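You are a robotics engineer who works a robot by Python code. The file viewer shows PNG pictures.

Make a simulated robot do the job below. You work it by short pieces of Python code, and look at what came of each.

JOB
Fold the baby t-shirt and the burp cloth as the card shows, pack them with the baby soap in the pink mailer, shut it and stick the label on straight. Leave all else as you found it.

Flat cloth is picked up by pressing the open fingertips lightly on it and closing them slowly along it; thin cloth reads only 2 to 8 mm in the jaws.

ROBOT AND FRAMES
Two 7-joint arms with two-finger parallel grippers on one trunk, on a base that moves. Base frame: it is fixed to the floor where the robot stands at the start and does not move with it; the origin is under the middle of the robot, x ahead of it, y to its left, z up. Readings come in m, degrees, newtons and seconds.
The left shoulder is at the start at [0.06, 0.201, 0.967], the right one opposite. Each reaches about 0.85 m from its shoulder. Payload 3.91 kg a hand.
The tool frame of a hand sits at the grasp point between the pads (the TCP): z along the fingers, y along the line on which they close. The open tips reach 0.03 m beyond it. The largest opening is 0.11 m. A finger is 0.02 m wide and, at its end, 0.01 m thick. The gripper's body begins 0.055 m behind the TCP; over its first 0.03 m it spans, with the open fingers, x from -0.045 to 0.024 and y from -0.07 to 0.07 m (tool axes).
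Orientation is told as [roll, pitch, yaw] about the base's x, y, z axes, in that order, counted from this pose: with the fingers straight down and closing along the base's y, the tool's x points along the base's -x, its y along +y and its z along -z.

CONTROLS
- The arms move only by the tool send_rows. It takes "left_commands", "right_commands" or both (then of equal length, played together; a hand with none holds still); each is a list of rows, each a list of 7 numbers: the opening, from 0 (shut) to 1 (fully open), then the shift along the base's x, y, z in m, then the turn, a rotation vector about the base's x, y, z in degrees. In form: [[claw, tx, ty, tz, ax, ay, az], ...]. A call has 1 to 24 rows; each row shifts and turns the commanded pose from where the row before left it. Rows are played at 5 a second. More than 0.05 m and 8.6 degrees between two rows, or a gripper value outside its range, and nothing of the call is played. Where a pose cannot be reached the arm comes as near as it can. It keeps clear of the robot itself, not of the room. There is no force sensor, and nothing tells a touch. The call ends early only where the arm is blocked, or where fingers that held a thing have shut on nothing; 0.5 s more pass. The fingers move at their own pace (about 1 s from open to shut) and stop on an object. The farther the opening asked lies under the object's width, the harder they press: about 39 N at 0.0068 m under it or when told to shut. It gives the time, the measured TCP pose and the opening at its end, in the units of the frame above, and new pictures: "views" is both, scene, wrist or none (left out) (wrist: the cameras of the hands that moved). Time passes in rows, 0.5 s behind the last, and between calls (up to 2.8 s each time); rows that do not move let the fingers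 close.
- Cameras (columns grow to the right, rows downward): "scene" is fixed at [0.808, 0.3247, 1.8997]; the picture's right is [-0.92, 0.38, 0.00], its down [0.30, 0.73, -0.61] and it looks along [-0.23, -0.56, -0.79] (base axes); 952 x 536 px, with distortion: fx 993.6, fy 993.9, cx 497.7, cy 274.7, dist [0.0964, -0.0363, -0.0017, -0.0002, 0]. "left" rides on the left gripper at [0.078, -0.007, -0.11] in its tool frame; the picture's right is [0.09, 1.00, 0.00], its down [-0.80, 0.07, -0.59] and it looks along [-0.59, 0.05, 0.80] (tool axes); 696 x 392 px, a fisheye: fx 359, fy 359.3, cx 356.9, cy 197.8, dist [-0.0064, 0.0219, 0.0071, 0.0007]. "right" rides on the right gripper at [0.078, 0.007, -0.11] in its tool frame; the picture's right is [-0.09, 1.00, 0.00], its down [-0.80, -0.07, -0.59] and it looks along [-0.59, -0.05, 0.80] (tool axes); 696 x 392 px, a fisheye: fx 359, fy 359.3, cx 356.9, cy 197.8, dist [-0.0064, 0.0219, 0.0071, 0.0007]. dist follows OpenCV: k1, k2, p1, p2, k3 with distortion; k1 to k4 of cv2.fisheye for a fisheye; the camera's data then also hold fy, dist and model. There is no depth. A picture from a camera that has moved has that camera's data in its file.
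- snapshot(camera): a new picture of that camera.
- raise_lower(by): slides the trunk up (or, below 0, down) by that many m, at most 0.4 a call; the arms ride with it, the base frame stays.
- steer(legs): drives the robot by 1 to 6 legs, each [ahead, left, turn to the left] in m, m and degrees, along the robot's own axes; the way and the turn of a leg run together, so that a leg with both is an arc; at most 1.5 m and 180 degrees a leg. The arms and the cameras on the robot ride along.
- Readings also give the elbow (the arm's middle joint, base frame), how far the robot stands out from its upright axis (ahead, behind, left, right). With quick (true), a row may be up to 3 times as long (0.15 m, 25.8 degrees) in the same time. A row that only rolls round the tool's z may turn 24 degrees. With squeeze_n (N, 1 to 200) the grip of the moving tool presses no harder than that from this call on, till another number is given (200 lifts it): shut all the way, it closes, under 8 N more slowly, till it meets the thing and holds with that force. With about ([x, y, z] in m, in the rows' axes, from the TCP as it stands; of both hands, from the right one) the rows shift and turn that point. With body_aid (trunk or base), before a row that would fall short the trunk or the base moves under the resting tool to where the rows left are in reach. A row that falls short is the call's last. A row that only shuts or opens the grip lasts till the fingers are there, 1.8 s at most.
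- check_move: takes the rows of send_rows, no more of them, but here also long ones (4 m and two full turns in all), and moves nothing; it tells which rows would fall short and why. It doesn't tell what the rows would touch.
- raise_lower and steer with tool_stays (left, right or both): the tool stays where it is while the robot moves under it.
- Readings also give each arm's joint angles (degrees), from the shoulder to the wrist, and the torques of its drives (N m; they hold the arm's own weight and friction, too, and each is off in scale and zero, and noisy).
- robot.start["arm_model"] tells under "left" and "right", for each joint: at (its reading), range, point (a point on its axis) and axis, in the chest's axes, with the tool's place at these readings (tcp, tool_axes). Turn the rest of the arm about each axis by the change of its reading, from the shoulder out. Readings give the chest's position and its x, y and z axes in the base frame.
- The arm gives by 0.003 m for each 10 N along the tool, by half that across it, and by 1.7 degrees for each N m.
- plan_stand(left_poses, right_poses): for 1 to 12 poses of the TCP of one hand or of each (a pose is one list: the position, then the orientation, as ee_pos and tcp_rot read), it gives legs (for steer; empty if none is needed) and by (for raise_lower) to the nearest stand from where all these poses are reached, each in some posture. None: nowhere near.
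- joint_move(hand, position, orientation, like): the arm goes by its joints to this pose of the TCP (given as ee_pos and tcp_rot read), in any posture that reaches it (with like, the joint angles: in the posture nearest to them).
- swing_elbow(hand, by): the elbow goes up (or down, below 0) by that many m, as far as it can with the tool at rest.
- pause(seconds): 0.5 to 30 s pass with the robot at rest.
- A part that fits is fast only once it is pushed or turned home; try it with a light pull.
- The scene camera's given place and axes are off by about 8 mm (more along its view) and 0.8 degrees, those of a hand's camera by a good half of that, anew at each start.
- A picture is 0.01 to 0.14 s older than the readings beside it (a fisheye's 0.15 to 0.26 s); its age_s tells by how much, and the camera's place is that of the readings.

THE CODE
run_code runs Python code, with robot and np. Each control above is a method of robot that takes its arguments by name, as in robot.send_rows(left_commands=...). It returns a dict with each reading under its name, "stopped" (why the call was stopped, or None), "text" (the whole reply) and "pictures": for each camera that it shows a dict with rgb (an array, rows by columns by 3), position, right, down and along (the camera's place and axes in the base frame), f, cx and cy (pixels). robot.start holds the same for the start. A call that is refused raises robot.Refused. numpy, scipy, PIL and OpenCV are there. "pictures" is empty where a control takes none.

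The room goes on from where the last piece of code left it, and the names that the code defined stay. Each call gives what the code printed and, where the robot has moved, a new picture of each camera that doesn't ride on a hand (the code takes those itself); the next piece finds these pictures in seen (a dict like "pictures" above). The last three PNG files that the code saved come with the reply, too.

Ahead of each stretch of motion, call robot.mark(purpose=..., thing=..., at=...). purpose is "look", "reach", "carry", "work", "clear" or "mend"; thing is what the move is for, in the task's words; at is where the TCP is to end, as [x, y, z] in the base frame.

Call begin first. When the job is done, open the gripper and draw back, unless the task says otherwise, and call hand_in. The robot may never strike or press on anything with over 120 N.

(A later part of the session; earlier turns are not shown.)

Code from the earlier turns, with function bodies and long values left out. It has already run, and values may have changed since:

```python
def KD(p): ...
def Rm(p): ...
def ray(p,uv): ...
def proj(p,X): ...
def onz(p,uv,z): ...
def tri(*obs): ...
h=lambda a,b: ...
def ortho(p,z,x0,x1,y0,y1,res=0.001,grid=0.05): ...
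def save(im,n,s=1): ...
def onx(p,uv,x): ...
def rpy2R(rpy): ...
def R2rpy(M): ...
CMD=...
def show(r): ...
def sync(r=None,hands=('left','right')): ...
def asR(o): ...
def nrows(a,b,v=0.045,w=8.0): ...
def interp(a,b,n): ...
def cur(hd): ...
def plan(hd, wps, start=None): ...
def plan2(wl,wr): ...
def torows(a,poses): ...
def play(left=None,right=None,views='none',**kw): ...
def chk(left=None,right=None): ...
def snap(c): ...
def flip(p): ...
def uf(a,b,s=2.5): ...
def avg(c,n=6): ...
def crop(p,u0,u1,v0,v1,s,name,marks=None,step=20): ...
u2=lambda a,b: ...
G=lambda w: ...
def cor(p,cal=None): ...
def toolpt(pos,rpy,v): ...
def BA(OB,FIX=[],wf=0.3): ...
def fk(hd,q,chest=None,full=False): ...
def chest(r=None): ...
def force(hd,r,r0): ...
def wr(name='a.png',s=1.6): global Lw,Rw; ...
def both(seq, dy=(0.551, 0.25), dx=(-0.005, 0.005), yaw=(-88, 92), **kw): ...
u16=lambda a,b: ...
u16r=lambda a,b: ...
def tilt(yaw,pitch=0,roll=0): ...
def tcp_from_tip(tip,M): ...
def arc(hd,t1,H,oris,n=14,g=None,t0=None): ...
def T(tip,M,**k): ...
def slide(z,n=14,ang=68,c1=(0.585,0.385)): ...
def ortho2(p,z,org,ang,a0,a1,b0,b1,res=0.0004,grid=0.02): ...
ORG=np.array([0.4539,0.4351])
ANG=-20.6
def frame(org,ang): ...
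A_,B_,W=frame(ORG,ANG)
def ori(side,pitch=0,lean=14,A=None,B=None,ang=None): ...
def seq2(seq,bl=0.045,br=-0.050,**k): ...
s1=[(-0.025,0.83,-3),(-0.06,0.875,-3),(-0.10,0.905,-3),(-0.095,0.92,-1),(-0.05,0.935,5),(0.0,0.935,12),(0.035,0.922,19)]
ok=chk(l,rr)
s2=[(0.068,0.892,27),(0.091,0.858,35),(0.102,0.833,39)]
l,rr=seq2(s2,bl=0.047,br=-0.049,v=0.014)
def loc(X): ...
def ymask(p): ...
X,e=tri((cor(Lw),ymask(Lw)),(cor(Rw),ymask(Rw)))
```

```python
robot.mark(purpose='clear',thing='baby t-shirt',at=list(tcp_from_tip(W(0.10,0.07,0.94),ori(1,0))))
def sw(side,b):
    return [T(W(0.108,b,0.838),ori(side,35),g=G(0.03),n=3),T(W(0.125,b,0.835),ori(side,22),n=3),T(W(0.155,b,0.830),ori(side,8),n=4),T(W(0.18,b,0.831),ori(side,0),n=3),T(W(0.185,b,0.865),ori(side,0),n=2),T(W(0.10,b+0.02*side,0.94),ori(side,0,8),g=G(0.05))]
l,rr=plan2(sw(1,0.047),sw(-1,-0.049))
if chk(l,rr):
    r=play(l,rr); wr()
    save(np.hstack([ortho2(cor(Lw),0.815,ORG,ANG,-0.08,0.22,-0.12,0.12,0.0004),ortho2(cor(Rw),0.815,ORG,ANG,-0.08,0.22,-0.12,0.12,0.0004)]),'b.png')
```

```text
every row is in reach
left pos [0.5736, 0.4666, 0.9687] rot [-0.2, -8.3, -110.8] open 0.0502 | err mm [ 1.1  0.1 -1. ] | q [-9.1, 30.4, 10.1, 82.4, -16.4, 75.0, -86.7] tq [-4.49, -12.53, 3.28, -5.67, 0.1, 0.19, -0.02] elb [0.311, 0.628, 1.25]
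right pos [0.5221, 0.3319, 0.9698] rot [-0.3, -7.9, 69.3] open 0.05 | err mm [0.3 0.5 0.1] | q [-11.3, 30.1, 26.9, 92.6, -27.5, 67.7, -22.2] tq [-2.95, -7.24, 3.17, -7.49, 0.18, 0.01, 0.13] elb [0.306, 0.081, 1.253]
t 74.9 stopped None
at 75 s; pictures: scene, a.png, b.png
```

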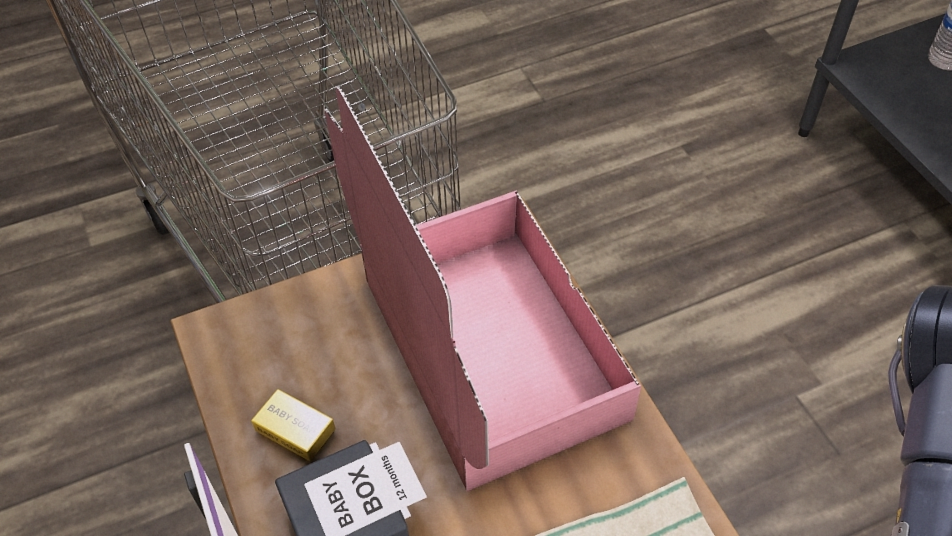

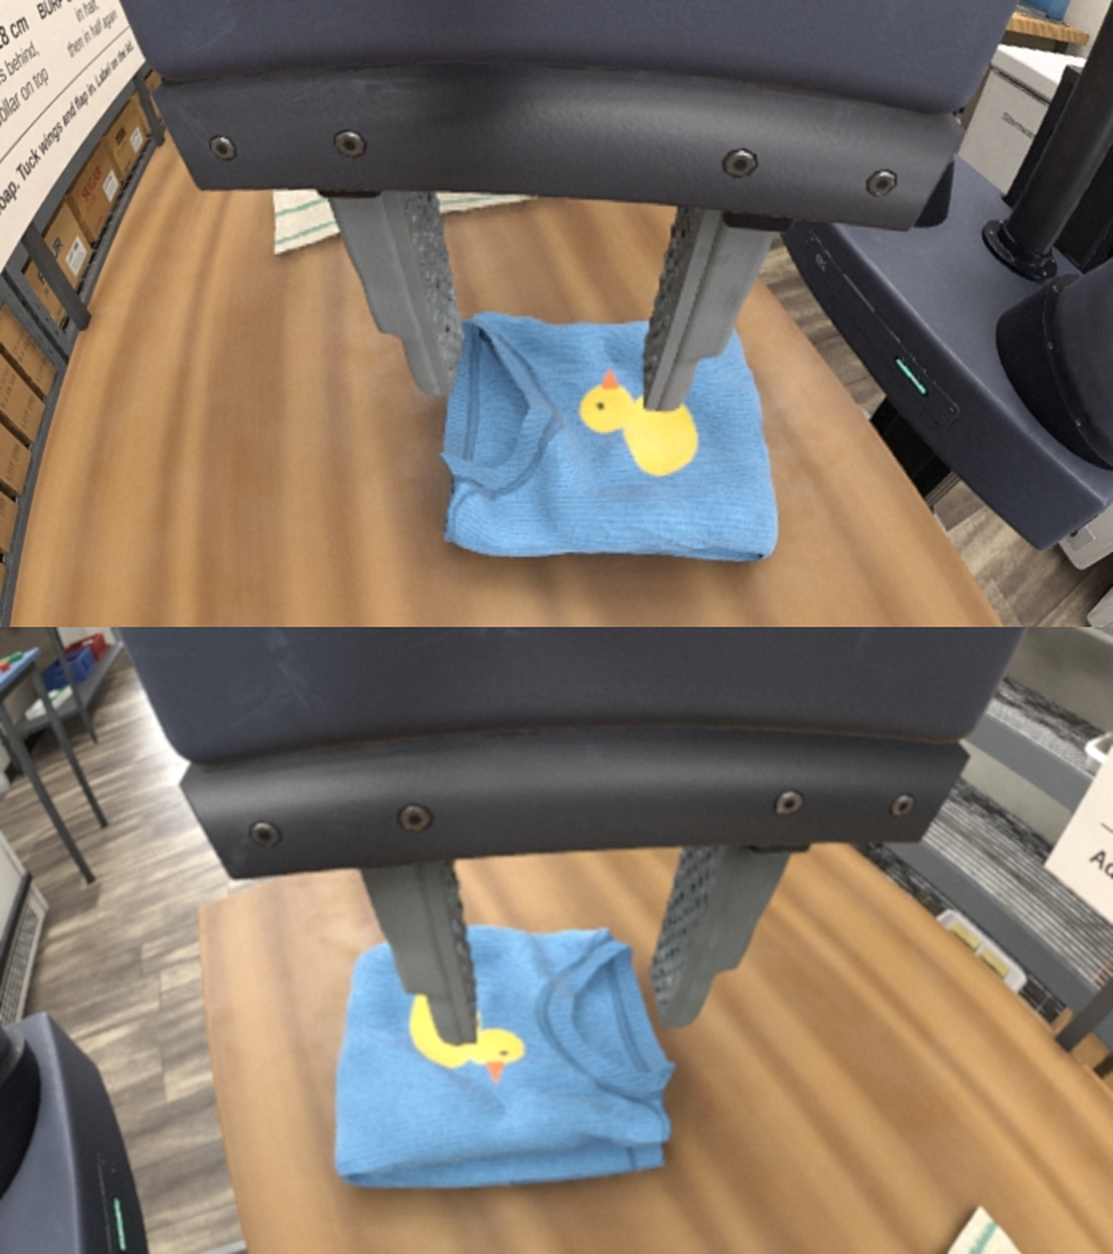

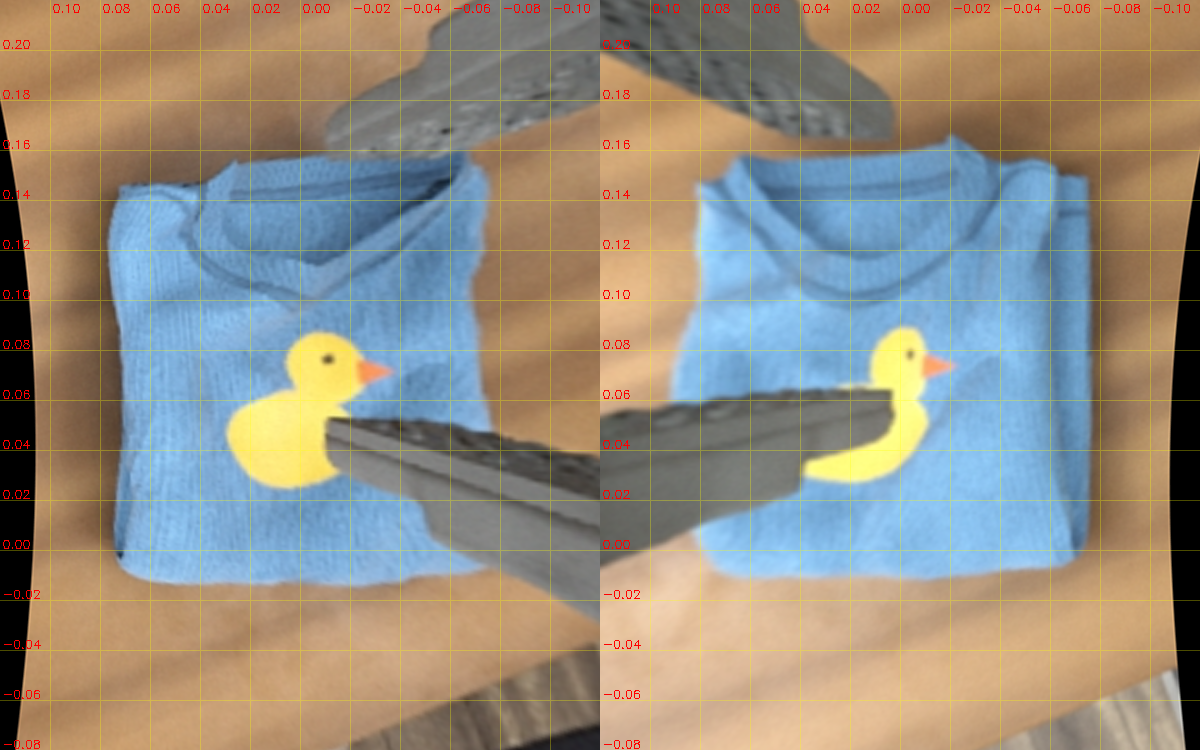

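```python
SH_L,SH_R=Lw,Rw
robot.mark(purpose='reach',thing='burp cloth',at=[0.706,0.063,0.88])
r=robot.steer(legs=[[0.0,-0.235,0]]); sync(r); show(r); print(r['robot x, y, heading'])
l,rr=plan2([dict(p=[0.69,0.13,0.94],o=tilt(-50),g=G(0.045)),dict(p=[0.706,0.063,0.88],o=tilt(1.5),g=G(0.04))],[dict(p=[0.44,0.06,0.94],o=tilt(35),g=G(0.045)),dict(p=[0.42,0.056,0.88],o=tilt(1.5),g=G(0.04))])
if not r['stopped'] and chk(l,rr):
    r=play(l,rr); wr()
    save(np.vstack([ortho(cor(Lw),0.802,0.64,0.78,-0.12,0.24,0.0003,0.02),ortho(cor(Rw),0.802,0.35,0.49,-0.12,0.24,0.0003,0.02)]),'b.png')
```

```text
left pos [0.5719, 0.2325, 0.9688] rot [-0.1, -8.1, -110.6] open 0.0502 | err mm [0. 0. 0.] | q [-9.2, 30.3, 10.0, 82.6, -16.6, 74.9, -86.5] tq [-4.5, -11.9, 3.18, -5.74, 0.04, 0.08, -0.04] elb [0.309, 0.393, 1.251]
right pos [0.5215, 0.0972, 0.9699] rot [-0.3, -8.0, 69.6] open 0.05 | err mm [0. 0. 0.] | q [-11.2, 30.1, 27.0, 92.6, -27.5, 67.7, -22.2] tq [-3.36, -7.26, 3.07, -7.51, 0.12, -0.07, 0.14] elb [0.307, -0.154, 1.253]
t 77.0 stopped None
[0.0777, 0.1173, -0.3]
every row is in reach
left pos [0.7064, 0.0631, 0.88] rot [0.2, 0.2, 1.3] open 0.0413 | err mm [0.4 0.1 0. ] | q [-29.1, 74.5, -11.2, 28.2, -7.5, 86.6, 27.5] tq [-5.98, -19.51, 0.74, -6.31, -0.05, 0.17, -0.08] elb [0.425, 0.2, 1.106]
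right pos [0.4196, 0.0562, 0.8796] rot [0.2, -0.1, 1.7] open 0.041 | err mm [-0.4  0.2 -0.4] | q [-22.7, 23.9, 11.1, 118.8, -27.1, 52.2, 51.2] tq [-2.74, -4.81, 1.9, -6.64, 0.05, 0.2, 0.2] elb [0.267, -0.141, 1.276]
t 81.1 stopped None
at 81 s; pictures: scene, a.png, b.png
```

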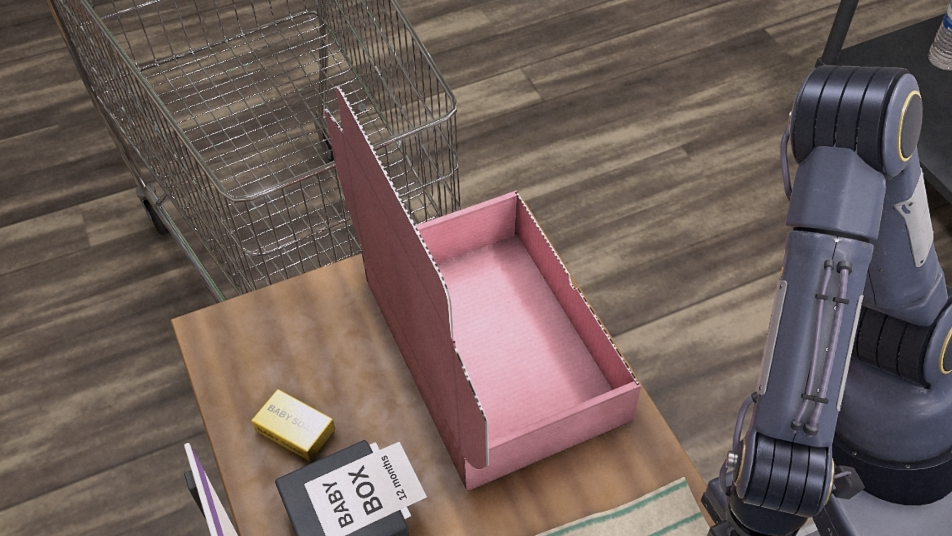

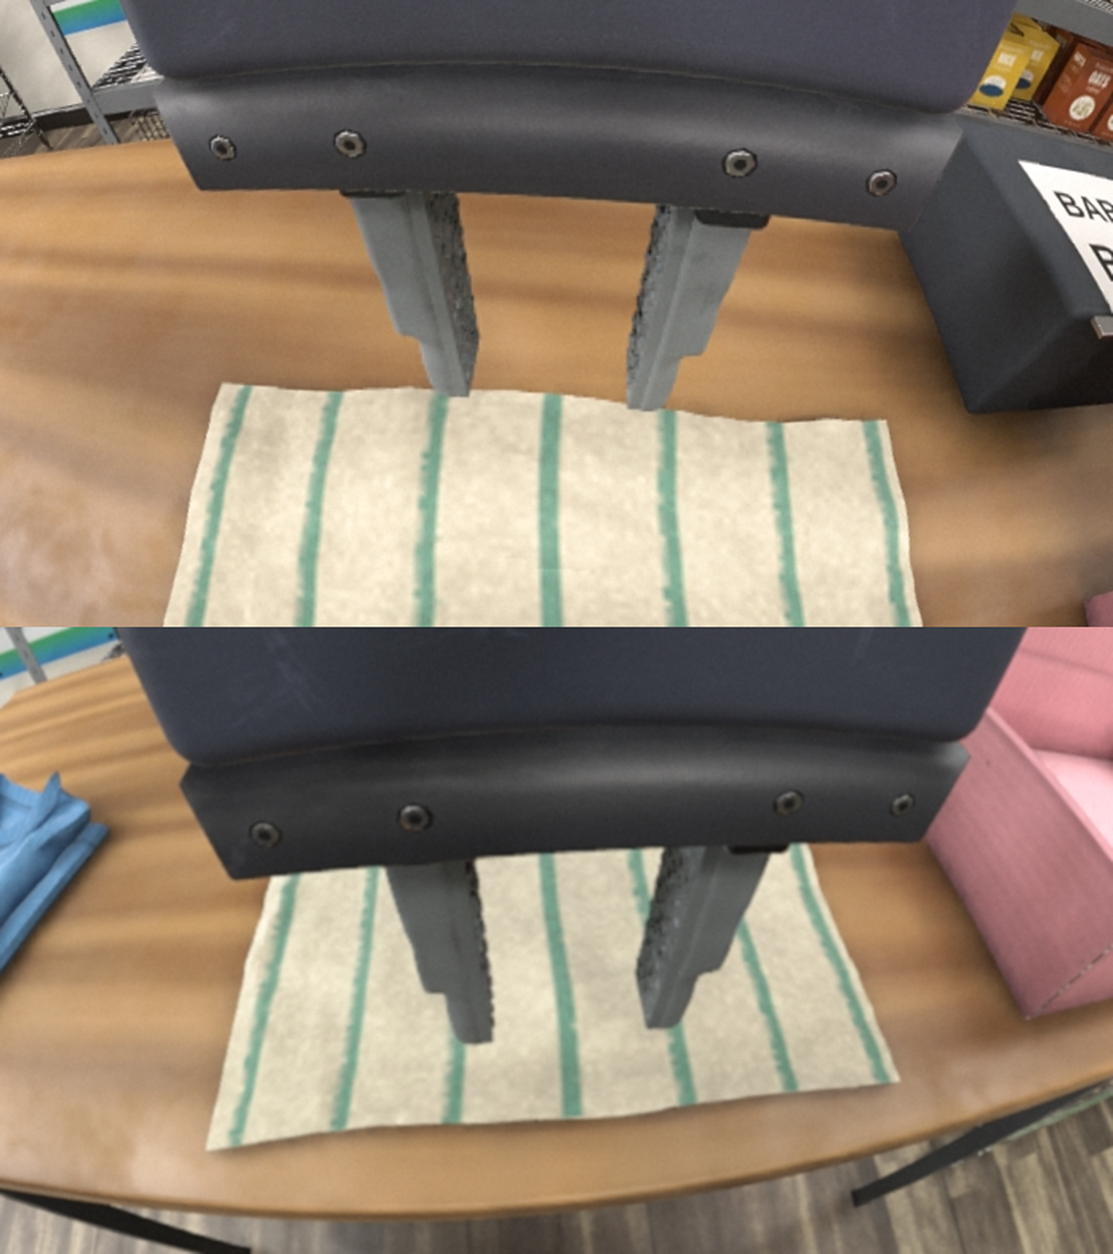

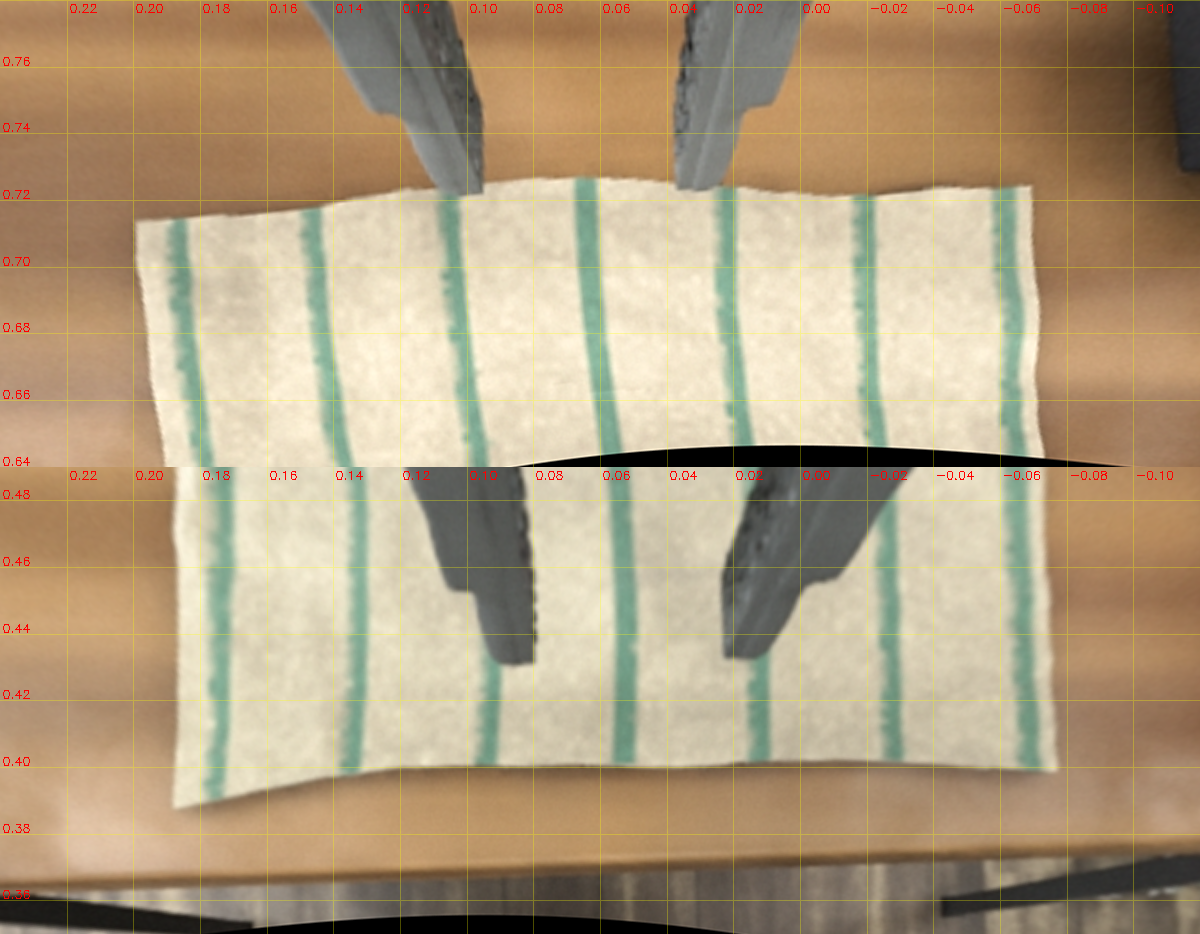

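```python
pl=np.array([0.708,0.0645]); pr=np.array([0.418,0.0553])
robot.mark(purpose='reach',thing='burp cloth',at=[*pl,0.8303])
l,rr=plan2([dict(p=[*pl,0.84],o=tilt(1.8),n=2),dict(p=[*pl,0.8303],n=3)],[dict(p=[*pr,0.84],o=tilt(1.8),n=2),dict(p=[*pr,0.8303],n=3)])
if chk(l,rr):
    r=play(l,rr)
    e=[r[hd+'_ee_pos'][2]-0.8303 for hd in('left','right')]; print(e)
    if min(e)>0.0006:
        robot.mark(purpose='work',thing='burp cloth',at=[*pl,0.8303])
        l,rr=plan2([dict(p=[*pl,0.8301],g=G(0.013),n=5),dict(p=[*pl,0.8302],g=0),dict(n=2)],[dict(p=[*pr,0.8301],g=G(0.013),n=5),dict(p=[*pr,0.8302],g=0),dict(n=2)])
        r=play(l,rr)
    wr()
```

```text
every row is in reach
left pos [0.7085, 0.0646, 0.8319] rot [0.2, 0.2, 1.8] open 0.0392 | err mm [0.5 0.1 1.6] | q [-27.9, 76.8, -11.2, 32.1, -7.5, 80.1, 28.0] tq [-5.75, -17.8, 0.68, -5.25, -0.1, 0.05, -0.03] elb [0.432, 0.2, 1.093]
right pos [0.4179, 0.0554, 0.8317] rot [0.0, 0.2, 1.7] open 0.04 | err mm [-0.1  0.1  1.4] | q [-22.9, 30.3, 7.9, 121.7, -31.7, 43.5, 54.7] tq [-2.19, -4.43, 1.41, -3.75, 0.08, 0.11, 0.17] elb [0.298, -0.123, 1.264]
t 83.3 stopped None
[0.0015999999999999348, 0.0013999999999999568]
left pos [0.7085, 0.0648, 0.8319] rot [0.1, 0.1, 1.8] open 0.0022 | err mm [0.5 0.3 1.7] | q [-27.8, 76.6, -11.2, 32.3, -7.5, 79.9, 28.1] tq [-5.83, -18.04, 0.71, -5.34, -0.07, -0.03, -0.04] elb [0.432, 0.201, 1.093]
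right pos [0.4181, 0.0555, 0.8317] rot [0.2, 0.2, 1.6] open 0.0022 | err mm [0.1 0.2 1.5] | q [-22.8, 30.2, 8.0, 121.7, -31.6, 43.4, 54.6] tq [-2.44, -4.62, 1.52, -3.76, 0.13, 0.07, 0.15] elb [0.298, -0.123, 1.264]
t 87.5 stopped None
at 88 s; pictures: scene, a.png
```

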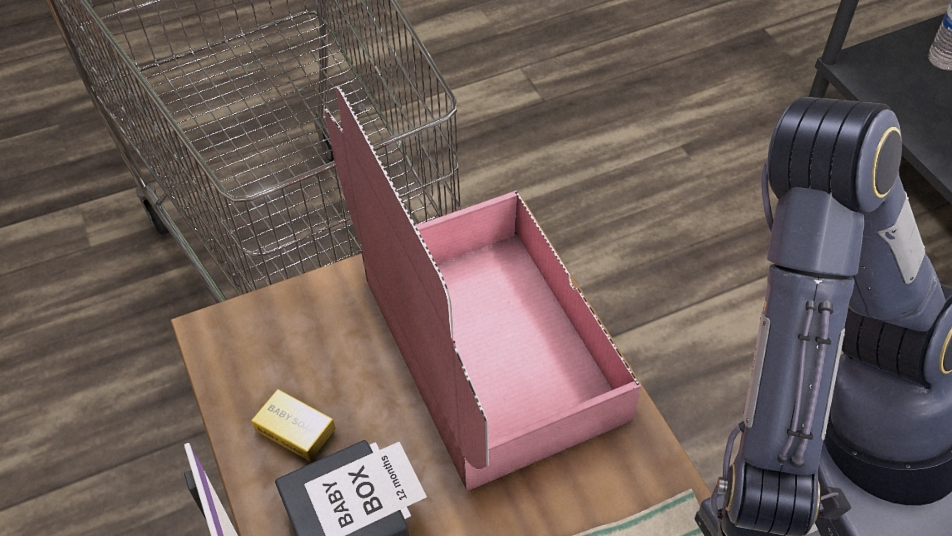

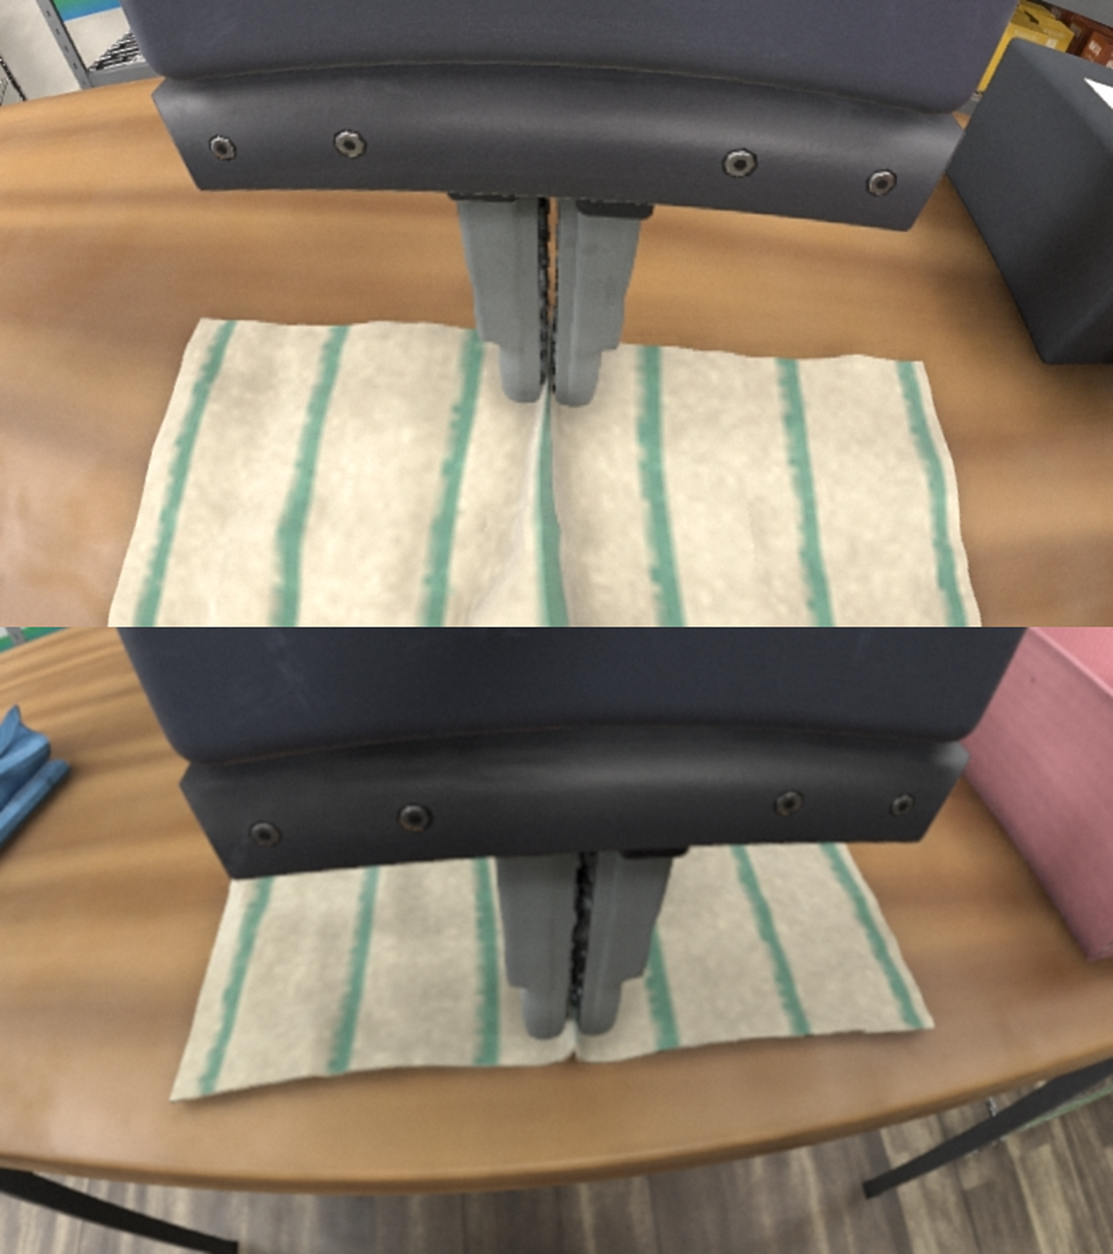

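```python
def seq3(seq,**k):
    return plan2([T([pl[0]+0.001+dx,pl[1]+dy,z],tilt(1.8,0,ro),**k) for dx,dy,z,ro in seq],[T([pr[0]-0.001+dx,pr[1]+dy,z],tilt(1.8,0,ro),**k) for dx,dy,z,ro in seq])
s1=[(0,0,0.83,0),(-0.008,0,0.90,-4),(-0.012,0,0.935,-7)]
s2=[(-0.008,0.012,0.918,-10),(0,0.07,0.865,-20),(0,0.115,0.826,-28),(0,0.135,0.815,-32)]
l,rr=seq3(s1+s2,v=0.018)
robot.mark(purpose='work',thing='burp cloth',at=[0.697,0.068,0.965])
if chk(l,rr):
    l,rr=seq3(s1,v=0.018); r=play(l,rr); wr()
```

```text
every row is in reach
left pos [0.6975, 0.0684, 0.9651] rot [-6.6, 0.5, 1.8] open 0.0022 | err mm [0.5 0.2 0.3] | q [-28.8, 67.1, -8.4, 26.4, -4.3, 92.6, 27.0] tq [-5.89, -19.4, 0.87, -6.3, -0.08, -0.13, -0.05] elb [0.414, 0.222, 1.142]
right pos [0.4055, 0.0588, 0.9652] rot [-6.8, 0.4, 1.7] open 0.0022 | err mm [ 0.5 -0.2  0.4] | q [-29.8, 17.7, 13.2, 110.3, -24.3, 73.4, 52.8] tq [-2.45, -4.06, 1.94, -7.55, 0.16, 0.59, 0.15] elb [0.23, -0.147, 1.287]
t 89.6 stopped None
at 90 s; pictures: scene, a.png
```

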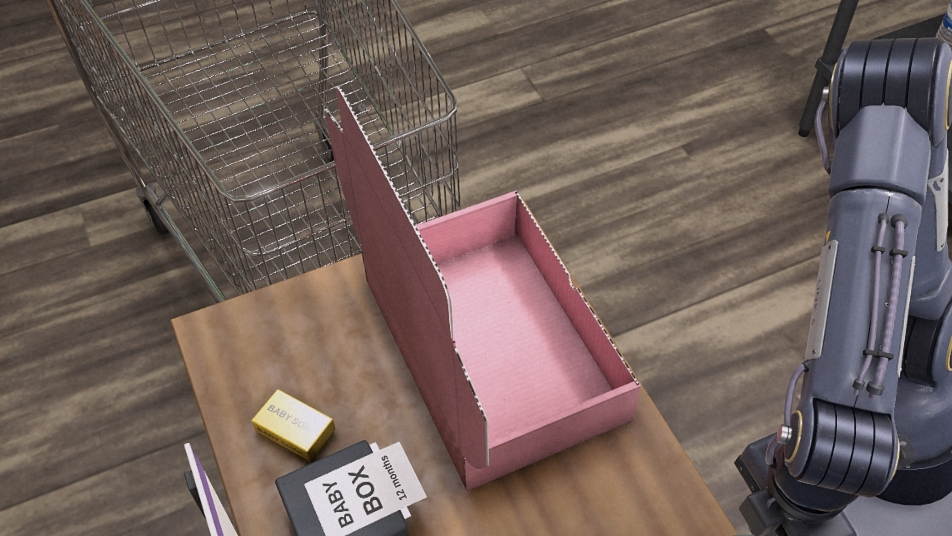

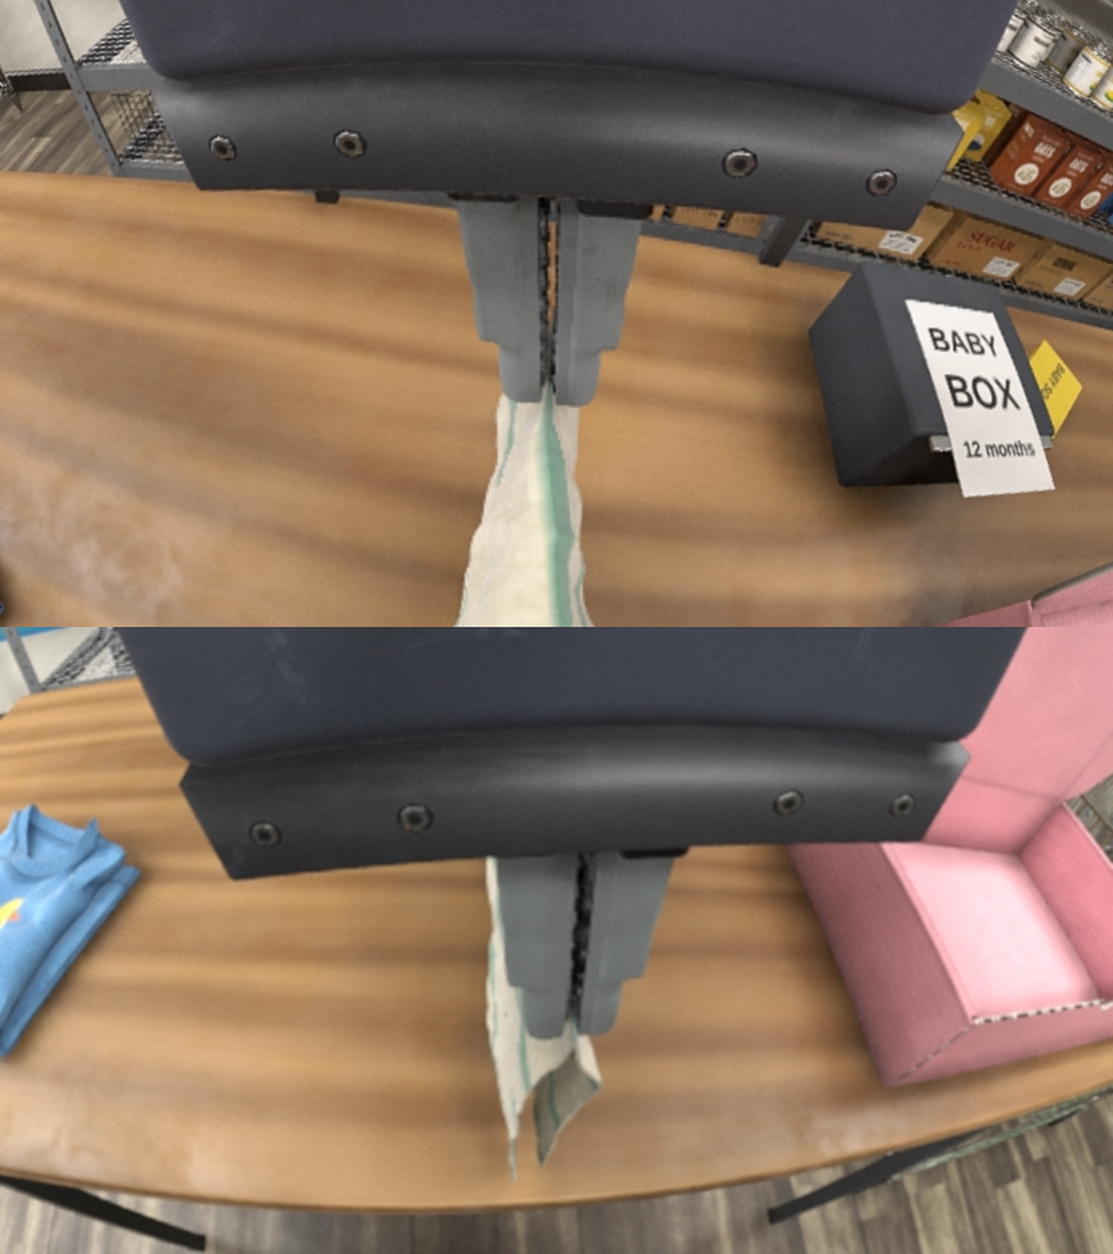

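```python
LBL1=Lw; RB1=Rw
robot.mark(purpose='work',thing='burp cloth',at=[0.709,0.215,0.84])
s2=[(-0.008,0.018,0.918,-10),(0,0.075,0.868,-20),(0,0.122,0.828,-28),(0,0.142,0.815,-32)]
l,rr=seq3(s2,v=0.016)
r=play(l,rr); wr()
```

```text
left pos [0.7093, 0.2232, 0.8404] rot [-31.9, 1.1, 1.5] open 0.0022 | err mm [ 0.3  0.8 -0. ] | q [1.1, 57.3, 3.5, 57.8, 9.8, 65.2, -1.5] tq [-6.59, -18.17, 3.0, -5.55, 0.48, -0.19, 0.0] elb [0.425, 0.386, 1.137]
right pos [0.4168, 0.2142, 0.8404] rot [-32.0, 1.1, 1.4] open 0.0022 | err mm [-0.2  1.  -0. ] | q [-49.5, 62.6, 9.4, 81.4, -33.3, 86.6, 73.7] tq [-3.48, -10.03, 1.99, -5.7, 0.18, 1.06, 0.18] elb [0.336, 0.076, 1.191]
t 93.7 stopped None
at 94 s; pictures: scene, a.png
```

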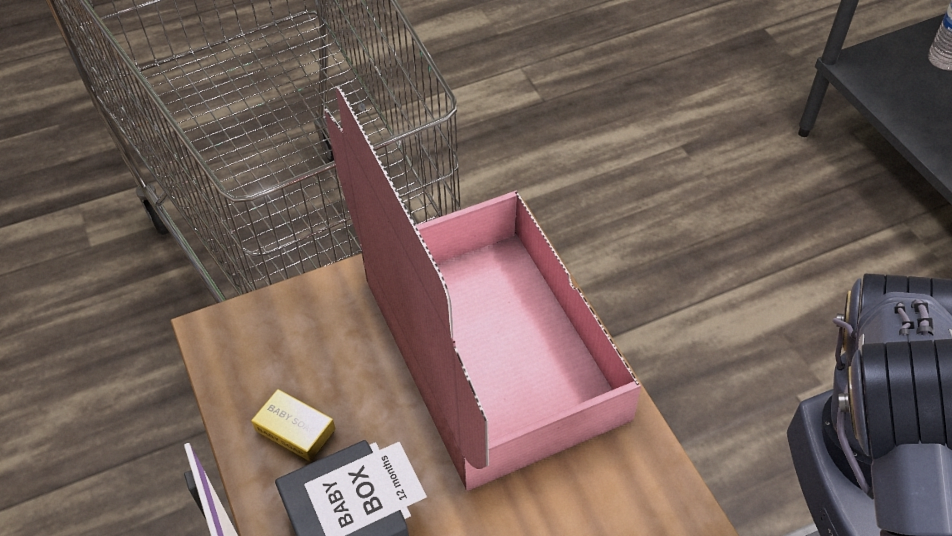

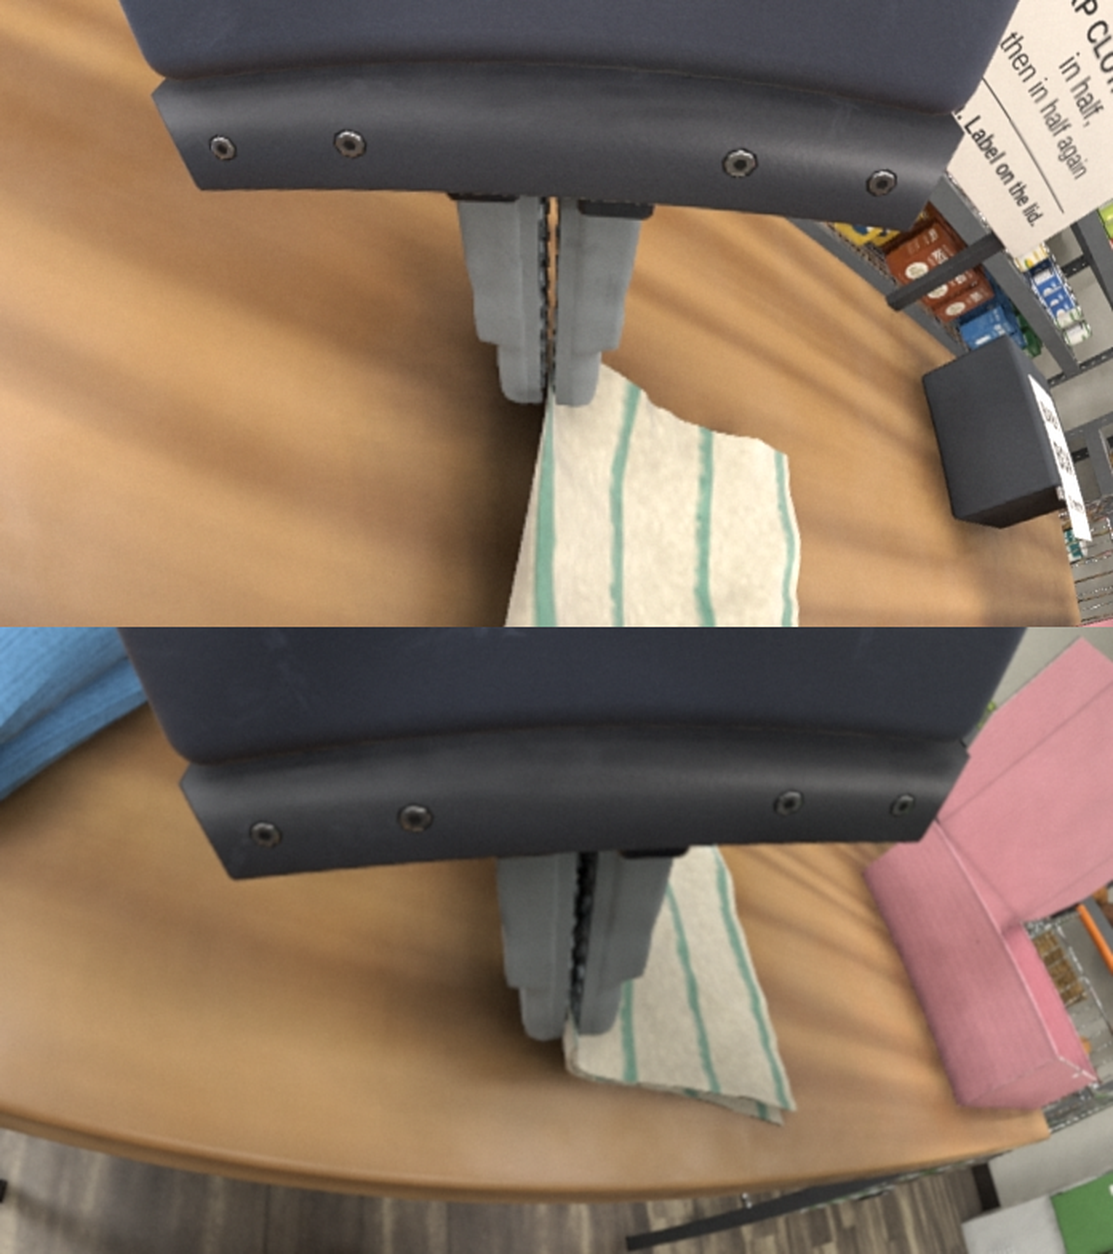

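```python
LBL2=Lw
robot.mark(purpose='clear',thing='burp cloth',at=[0.56,0.21,0.93])
def rel(px,py):
    return [T([px,py+0.148,0.820],tilt(1.8,0,-26),g=G(0.03),n=3),T([px,py+0.165,0.816],tilt(1.8,0,-14),n=3),T([px,py+0.182,0.818],tilt(1.8,0,-4),n=2),T([px,py+0.184,0.85],tilt(1.8,0,0),n=2)]
ORG=np.array([0.56,0.16]);ANG=1.8;A_,B_,W=frame(ORG,ANG)
l,rr=plan2(rel(pl[0]+.001,pl[1])+[T([0.63,0.26,0.90],ori(1,0,7,ang=ANG+45),g=G(0.04)),T(W(0,0.052,0.90),ori(1))],
           rel(pr[0]-.001,pr[1])+[T([0.46,0.12,0.90],ori(-1,0,7,ang=ANG-45),g=G(0.04)),T(W(0,-0.052,0.90),ori(-1))])
if chk(l,rr):
    r=play(l,rr); wr()
    save(np.hstack([ortho2(cor(Lw),0.804,ORG,ANG,-0.2,0.2,-0.11,0.11,0.0004),ortho2(cor(Rw),0.804,ORG,ANG,-0.2,0.2,-0.11,0.11,0.0004)]),'b.png')
```

```text
every row is in reach
left pos [0.5581, 0.2187, 0.9299] rot [-0.1, -13.8, -88.0] open 0.0413 | err mm [-0.  -0.5  0.8] | q [-5.4, 28.7, 11.9, 93.1, -13.6, 60.7, -65.4] tq [-4.2, -11.51, 3.22, -5.44, 0.12, 0.0, -0.02] elb [0.302, 0.405, 1.251]
right pos [0.5617, 0.1, 0.9291] rot [0.3, -14.0, 91.7] open 0.041 | err mm [-0.2 -0.8 -0. ] | q [3.4, 42.0, 41.6, 87.3, -34.4, 67.0, -44.6] tq [-4.0, -8.89, 4.6, -5.95, 0.24, -0.15, 0.15] elb [0.367, -0.183, 1.199]
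t 99.2 stopped None
at 99 s; pictures: scene, a.png, b.png
```

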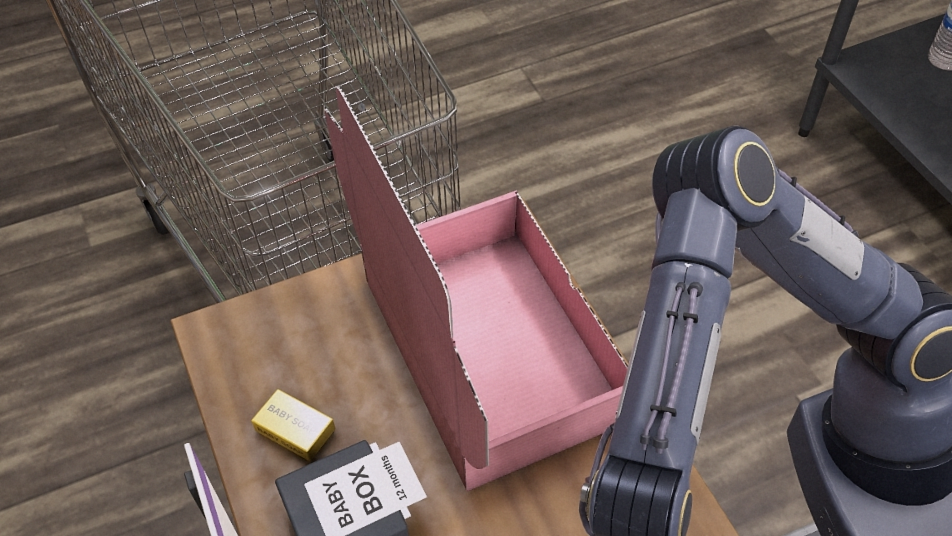

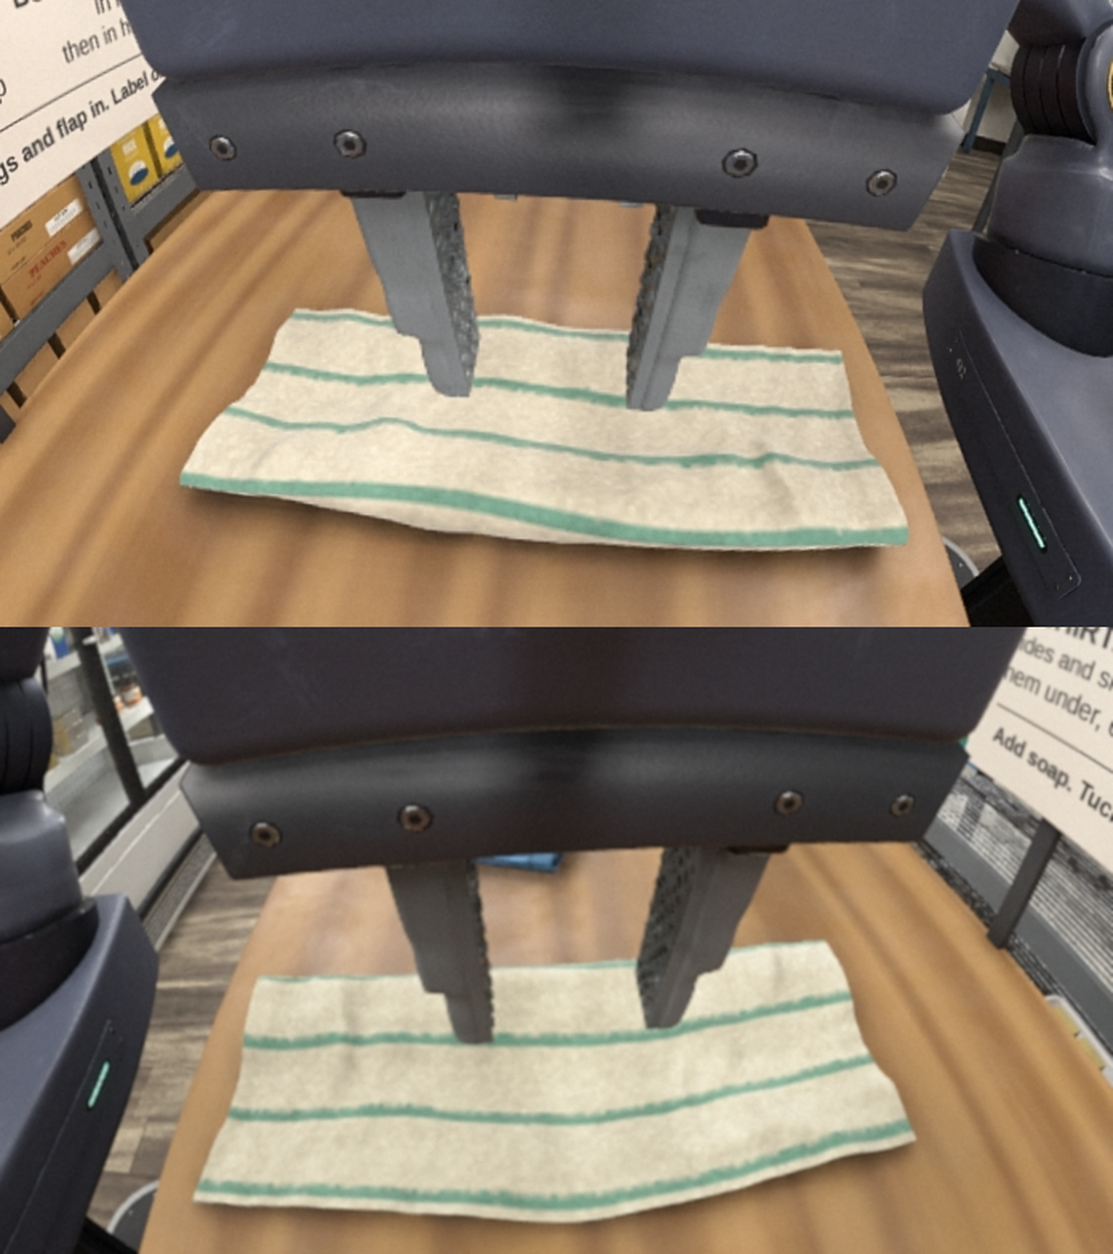

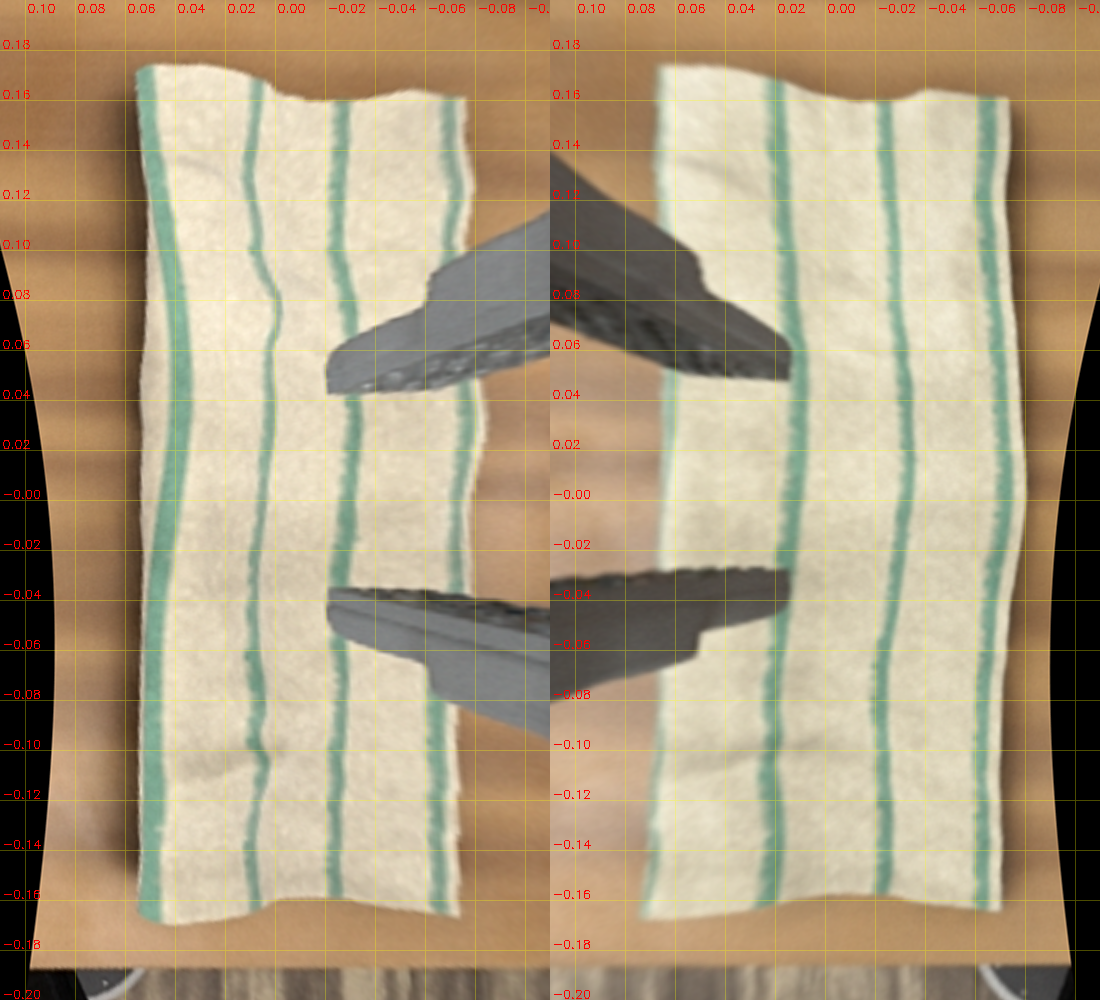

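```python
zc=0.8005+0.0023+0.01*np.sin(np.radians(15))-0.0018
robot.mark(purpose='reach',thing='burp cloth',at=list(tcp_from_tip(W(0.001,0.043,zc),ori(1,0,15))))
l,rr=plan2([T(W(0.001,0.043,0.82),ori(1,0,15),g=G(0.045)),T(W(0.001,0.043,zc),ori(1,0,15),n=4)],[T(W(0.001,-0.043,0.82),ori(-1,0,15),g=G(0.045)),T(W(0.001,-0.043,zc),ori(-1,0,15),n=4)])
if chk(l,rr):
    r=play(l,rr)
    e=[r[hd+'_ee_pos'][2]-CMD[hd]['p'][2] for hd in('left','right')]; print(e)
    if min(e)>0.0006:
        robot.mark(purpose='work',thing='burp cloth',at=list(CMD['left']['p']))
        d=np.array([0,0,-0.0004])
        l,rr=plan2([dict(p=CMD['left']['p']+d,g=G(0.013),n=5),dict(g=0),dict(n=2)],[dict(p=CMD['right']['p']+d,g=G(0.013),n=5),dict(g=0),dict(n=2)])
        r=play(l,rr)
    wr()
```

```text
every row is in reach
left pos [0.5594, 0.2104, 0.8336] rot [0.1, -14.8, -88.1] open 0.0451 | err mm [-0.  -0.4  1. ] | q [-2.9, 38.0, 10.0, 98.8, -16.2, 45.2, -65.8] tq [-3.74, -12.07, 3.01, -3.83, 0.06, 0.05, -0.09] elb [0.348, 0.399, 1.222]
right pos [0.5618, 0.109, 0.834] rot [0.0, -15.1, 91.8] open 0.0451 | err mm [-0.8 -0.3  1.4] | q [4.0, 50.0, 35.8, 93.0, -40.3, 53.0, -42.6] tq [-3.54, -7.85, 3.31, -4.35, 0.03, 0.23, 0.1] elb [0.399, -0.176, 1.166]
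t 100.9 stopped None
[np.float64(0.0010340347603028377), np.float64(0.0014340347603027936)]
left pos [0.5592, 0.2104, 0.8336] rot [-0.3, -15.1, -88.0] open 0.0041 | err mm [-0.2 -0.4  1.4] | q [-2.6, 38.0, 10.2, 98.6, -15.8, 45.5, -66.2] tq [-3.92, -12.23, 2.6, -3.74, -0.12, 0.1, -0.05] elb [0.349, 0.401, 1.221]
right pos [0.5615, 0.1093, 0.8341] rot [-0.1, -15.0, 91.9] open 0.0076 | err mm [-1.1  0.   1.9] | q [3.8, 49.9, 35.7, 93.0, -40.3, 53.0, -42.6] tq [-3.41, -8.3, 3.01, -4.53, -0.11, 0.04, 0.15] elb [0.399, -0.175, 1.166]
t 109.2 stopped None
at 109 s; pictures: scene, a.png
```

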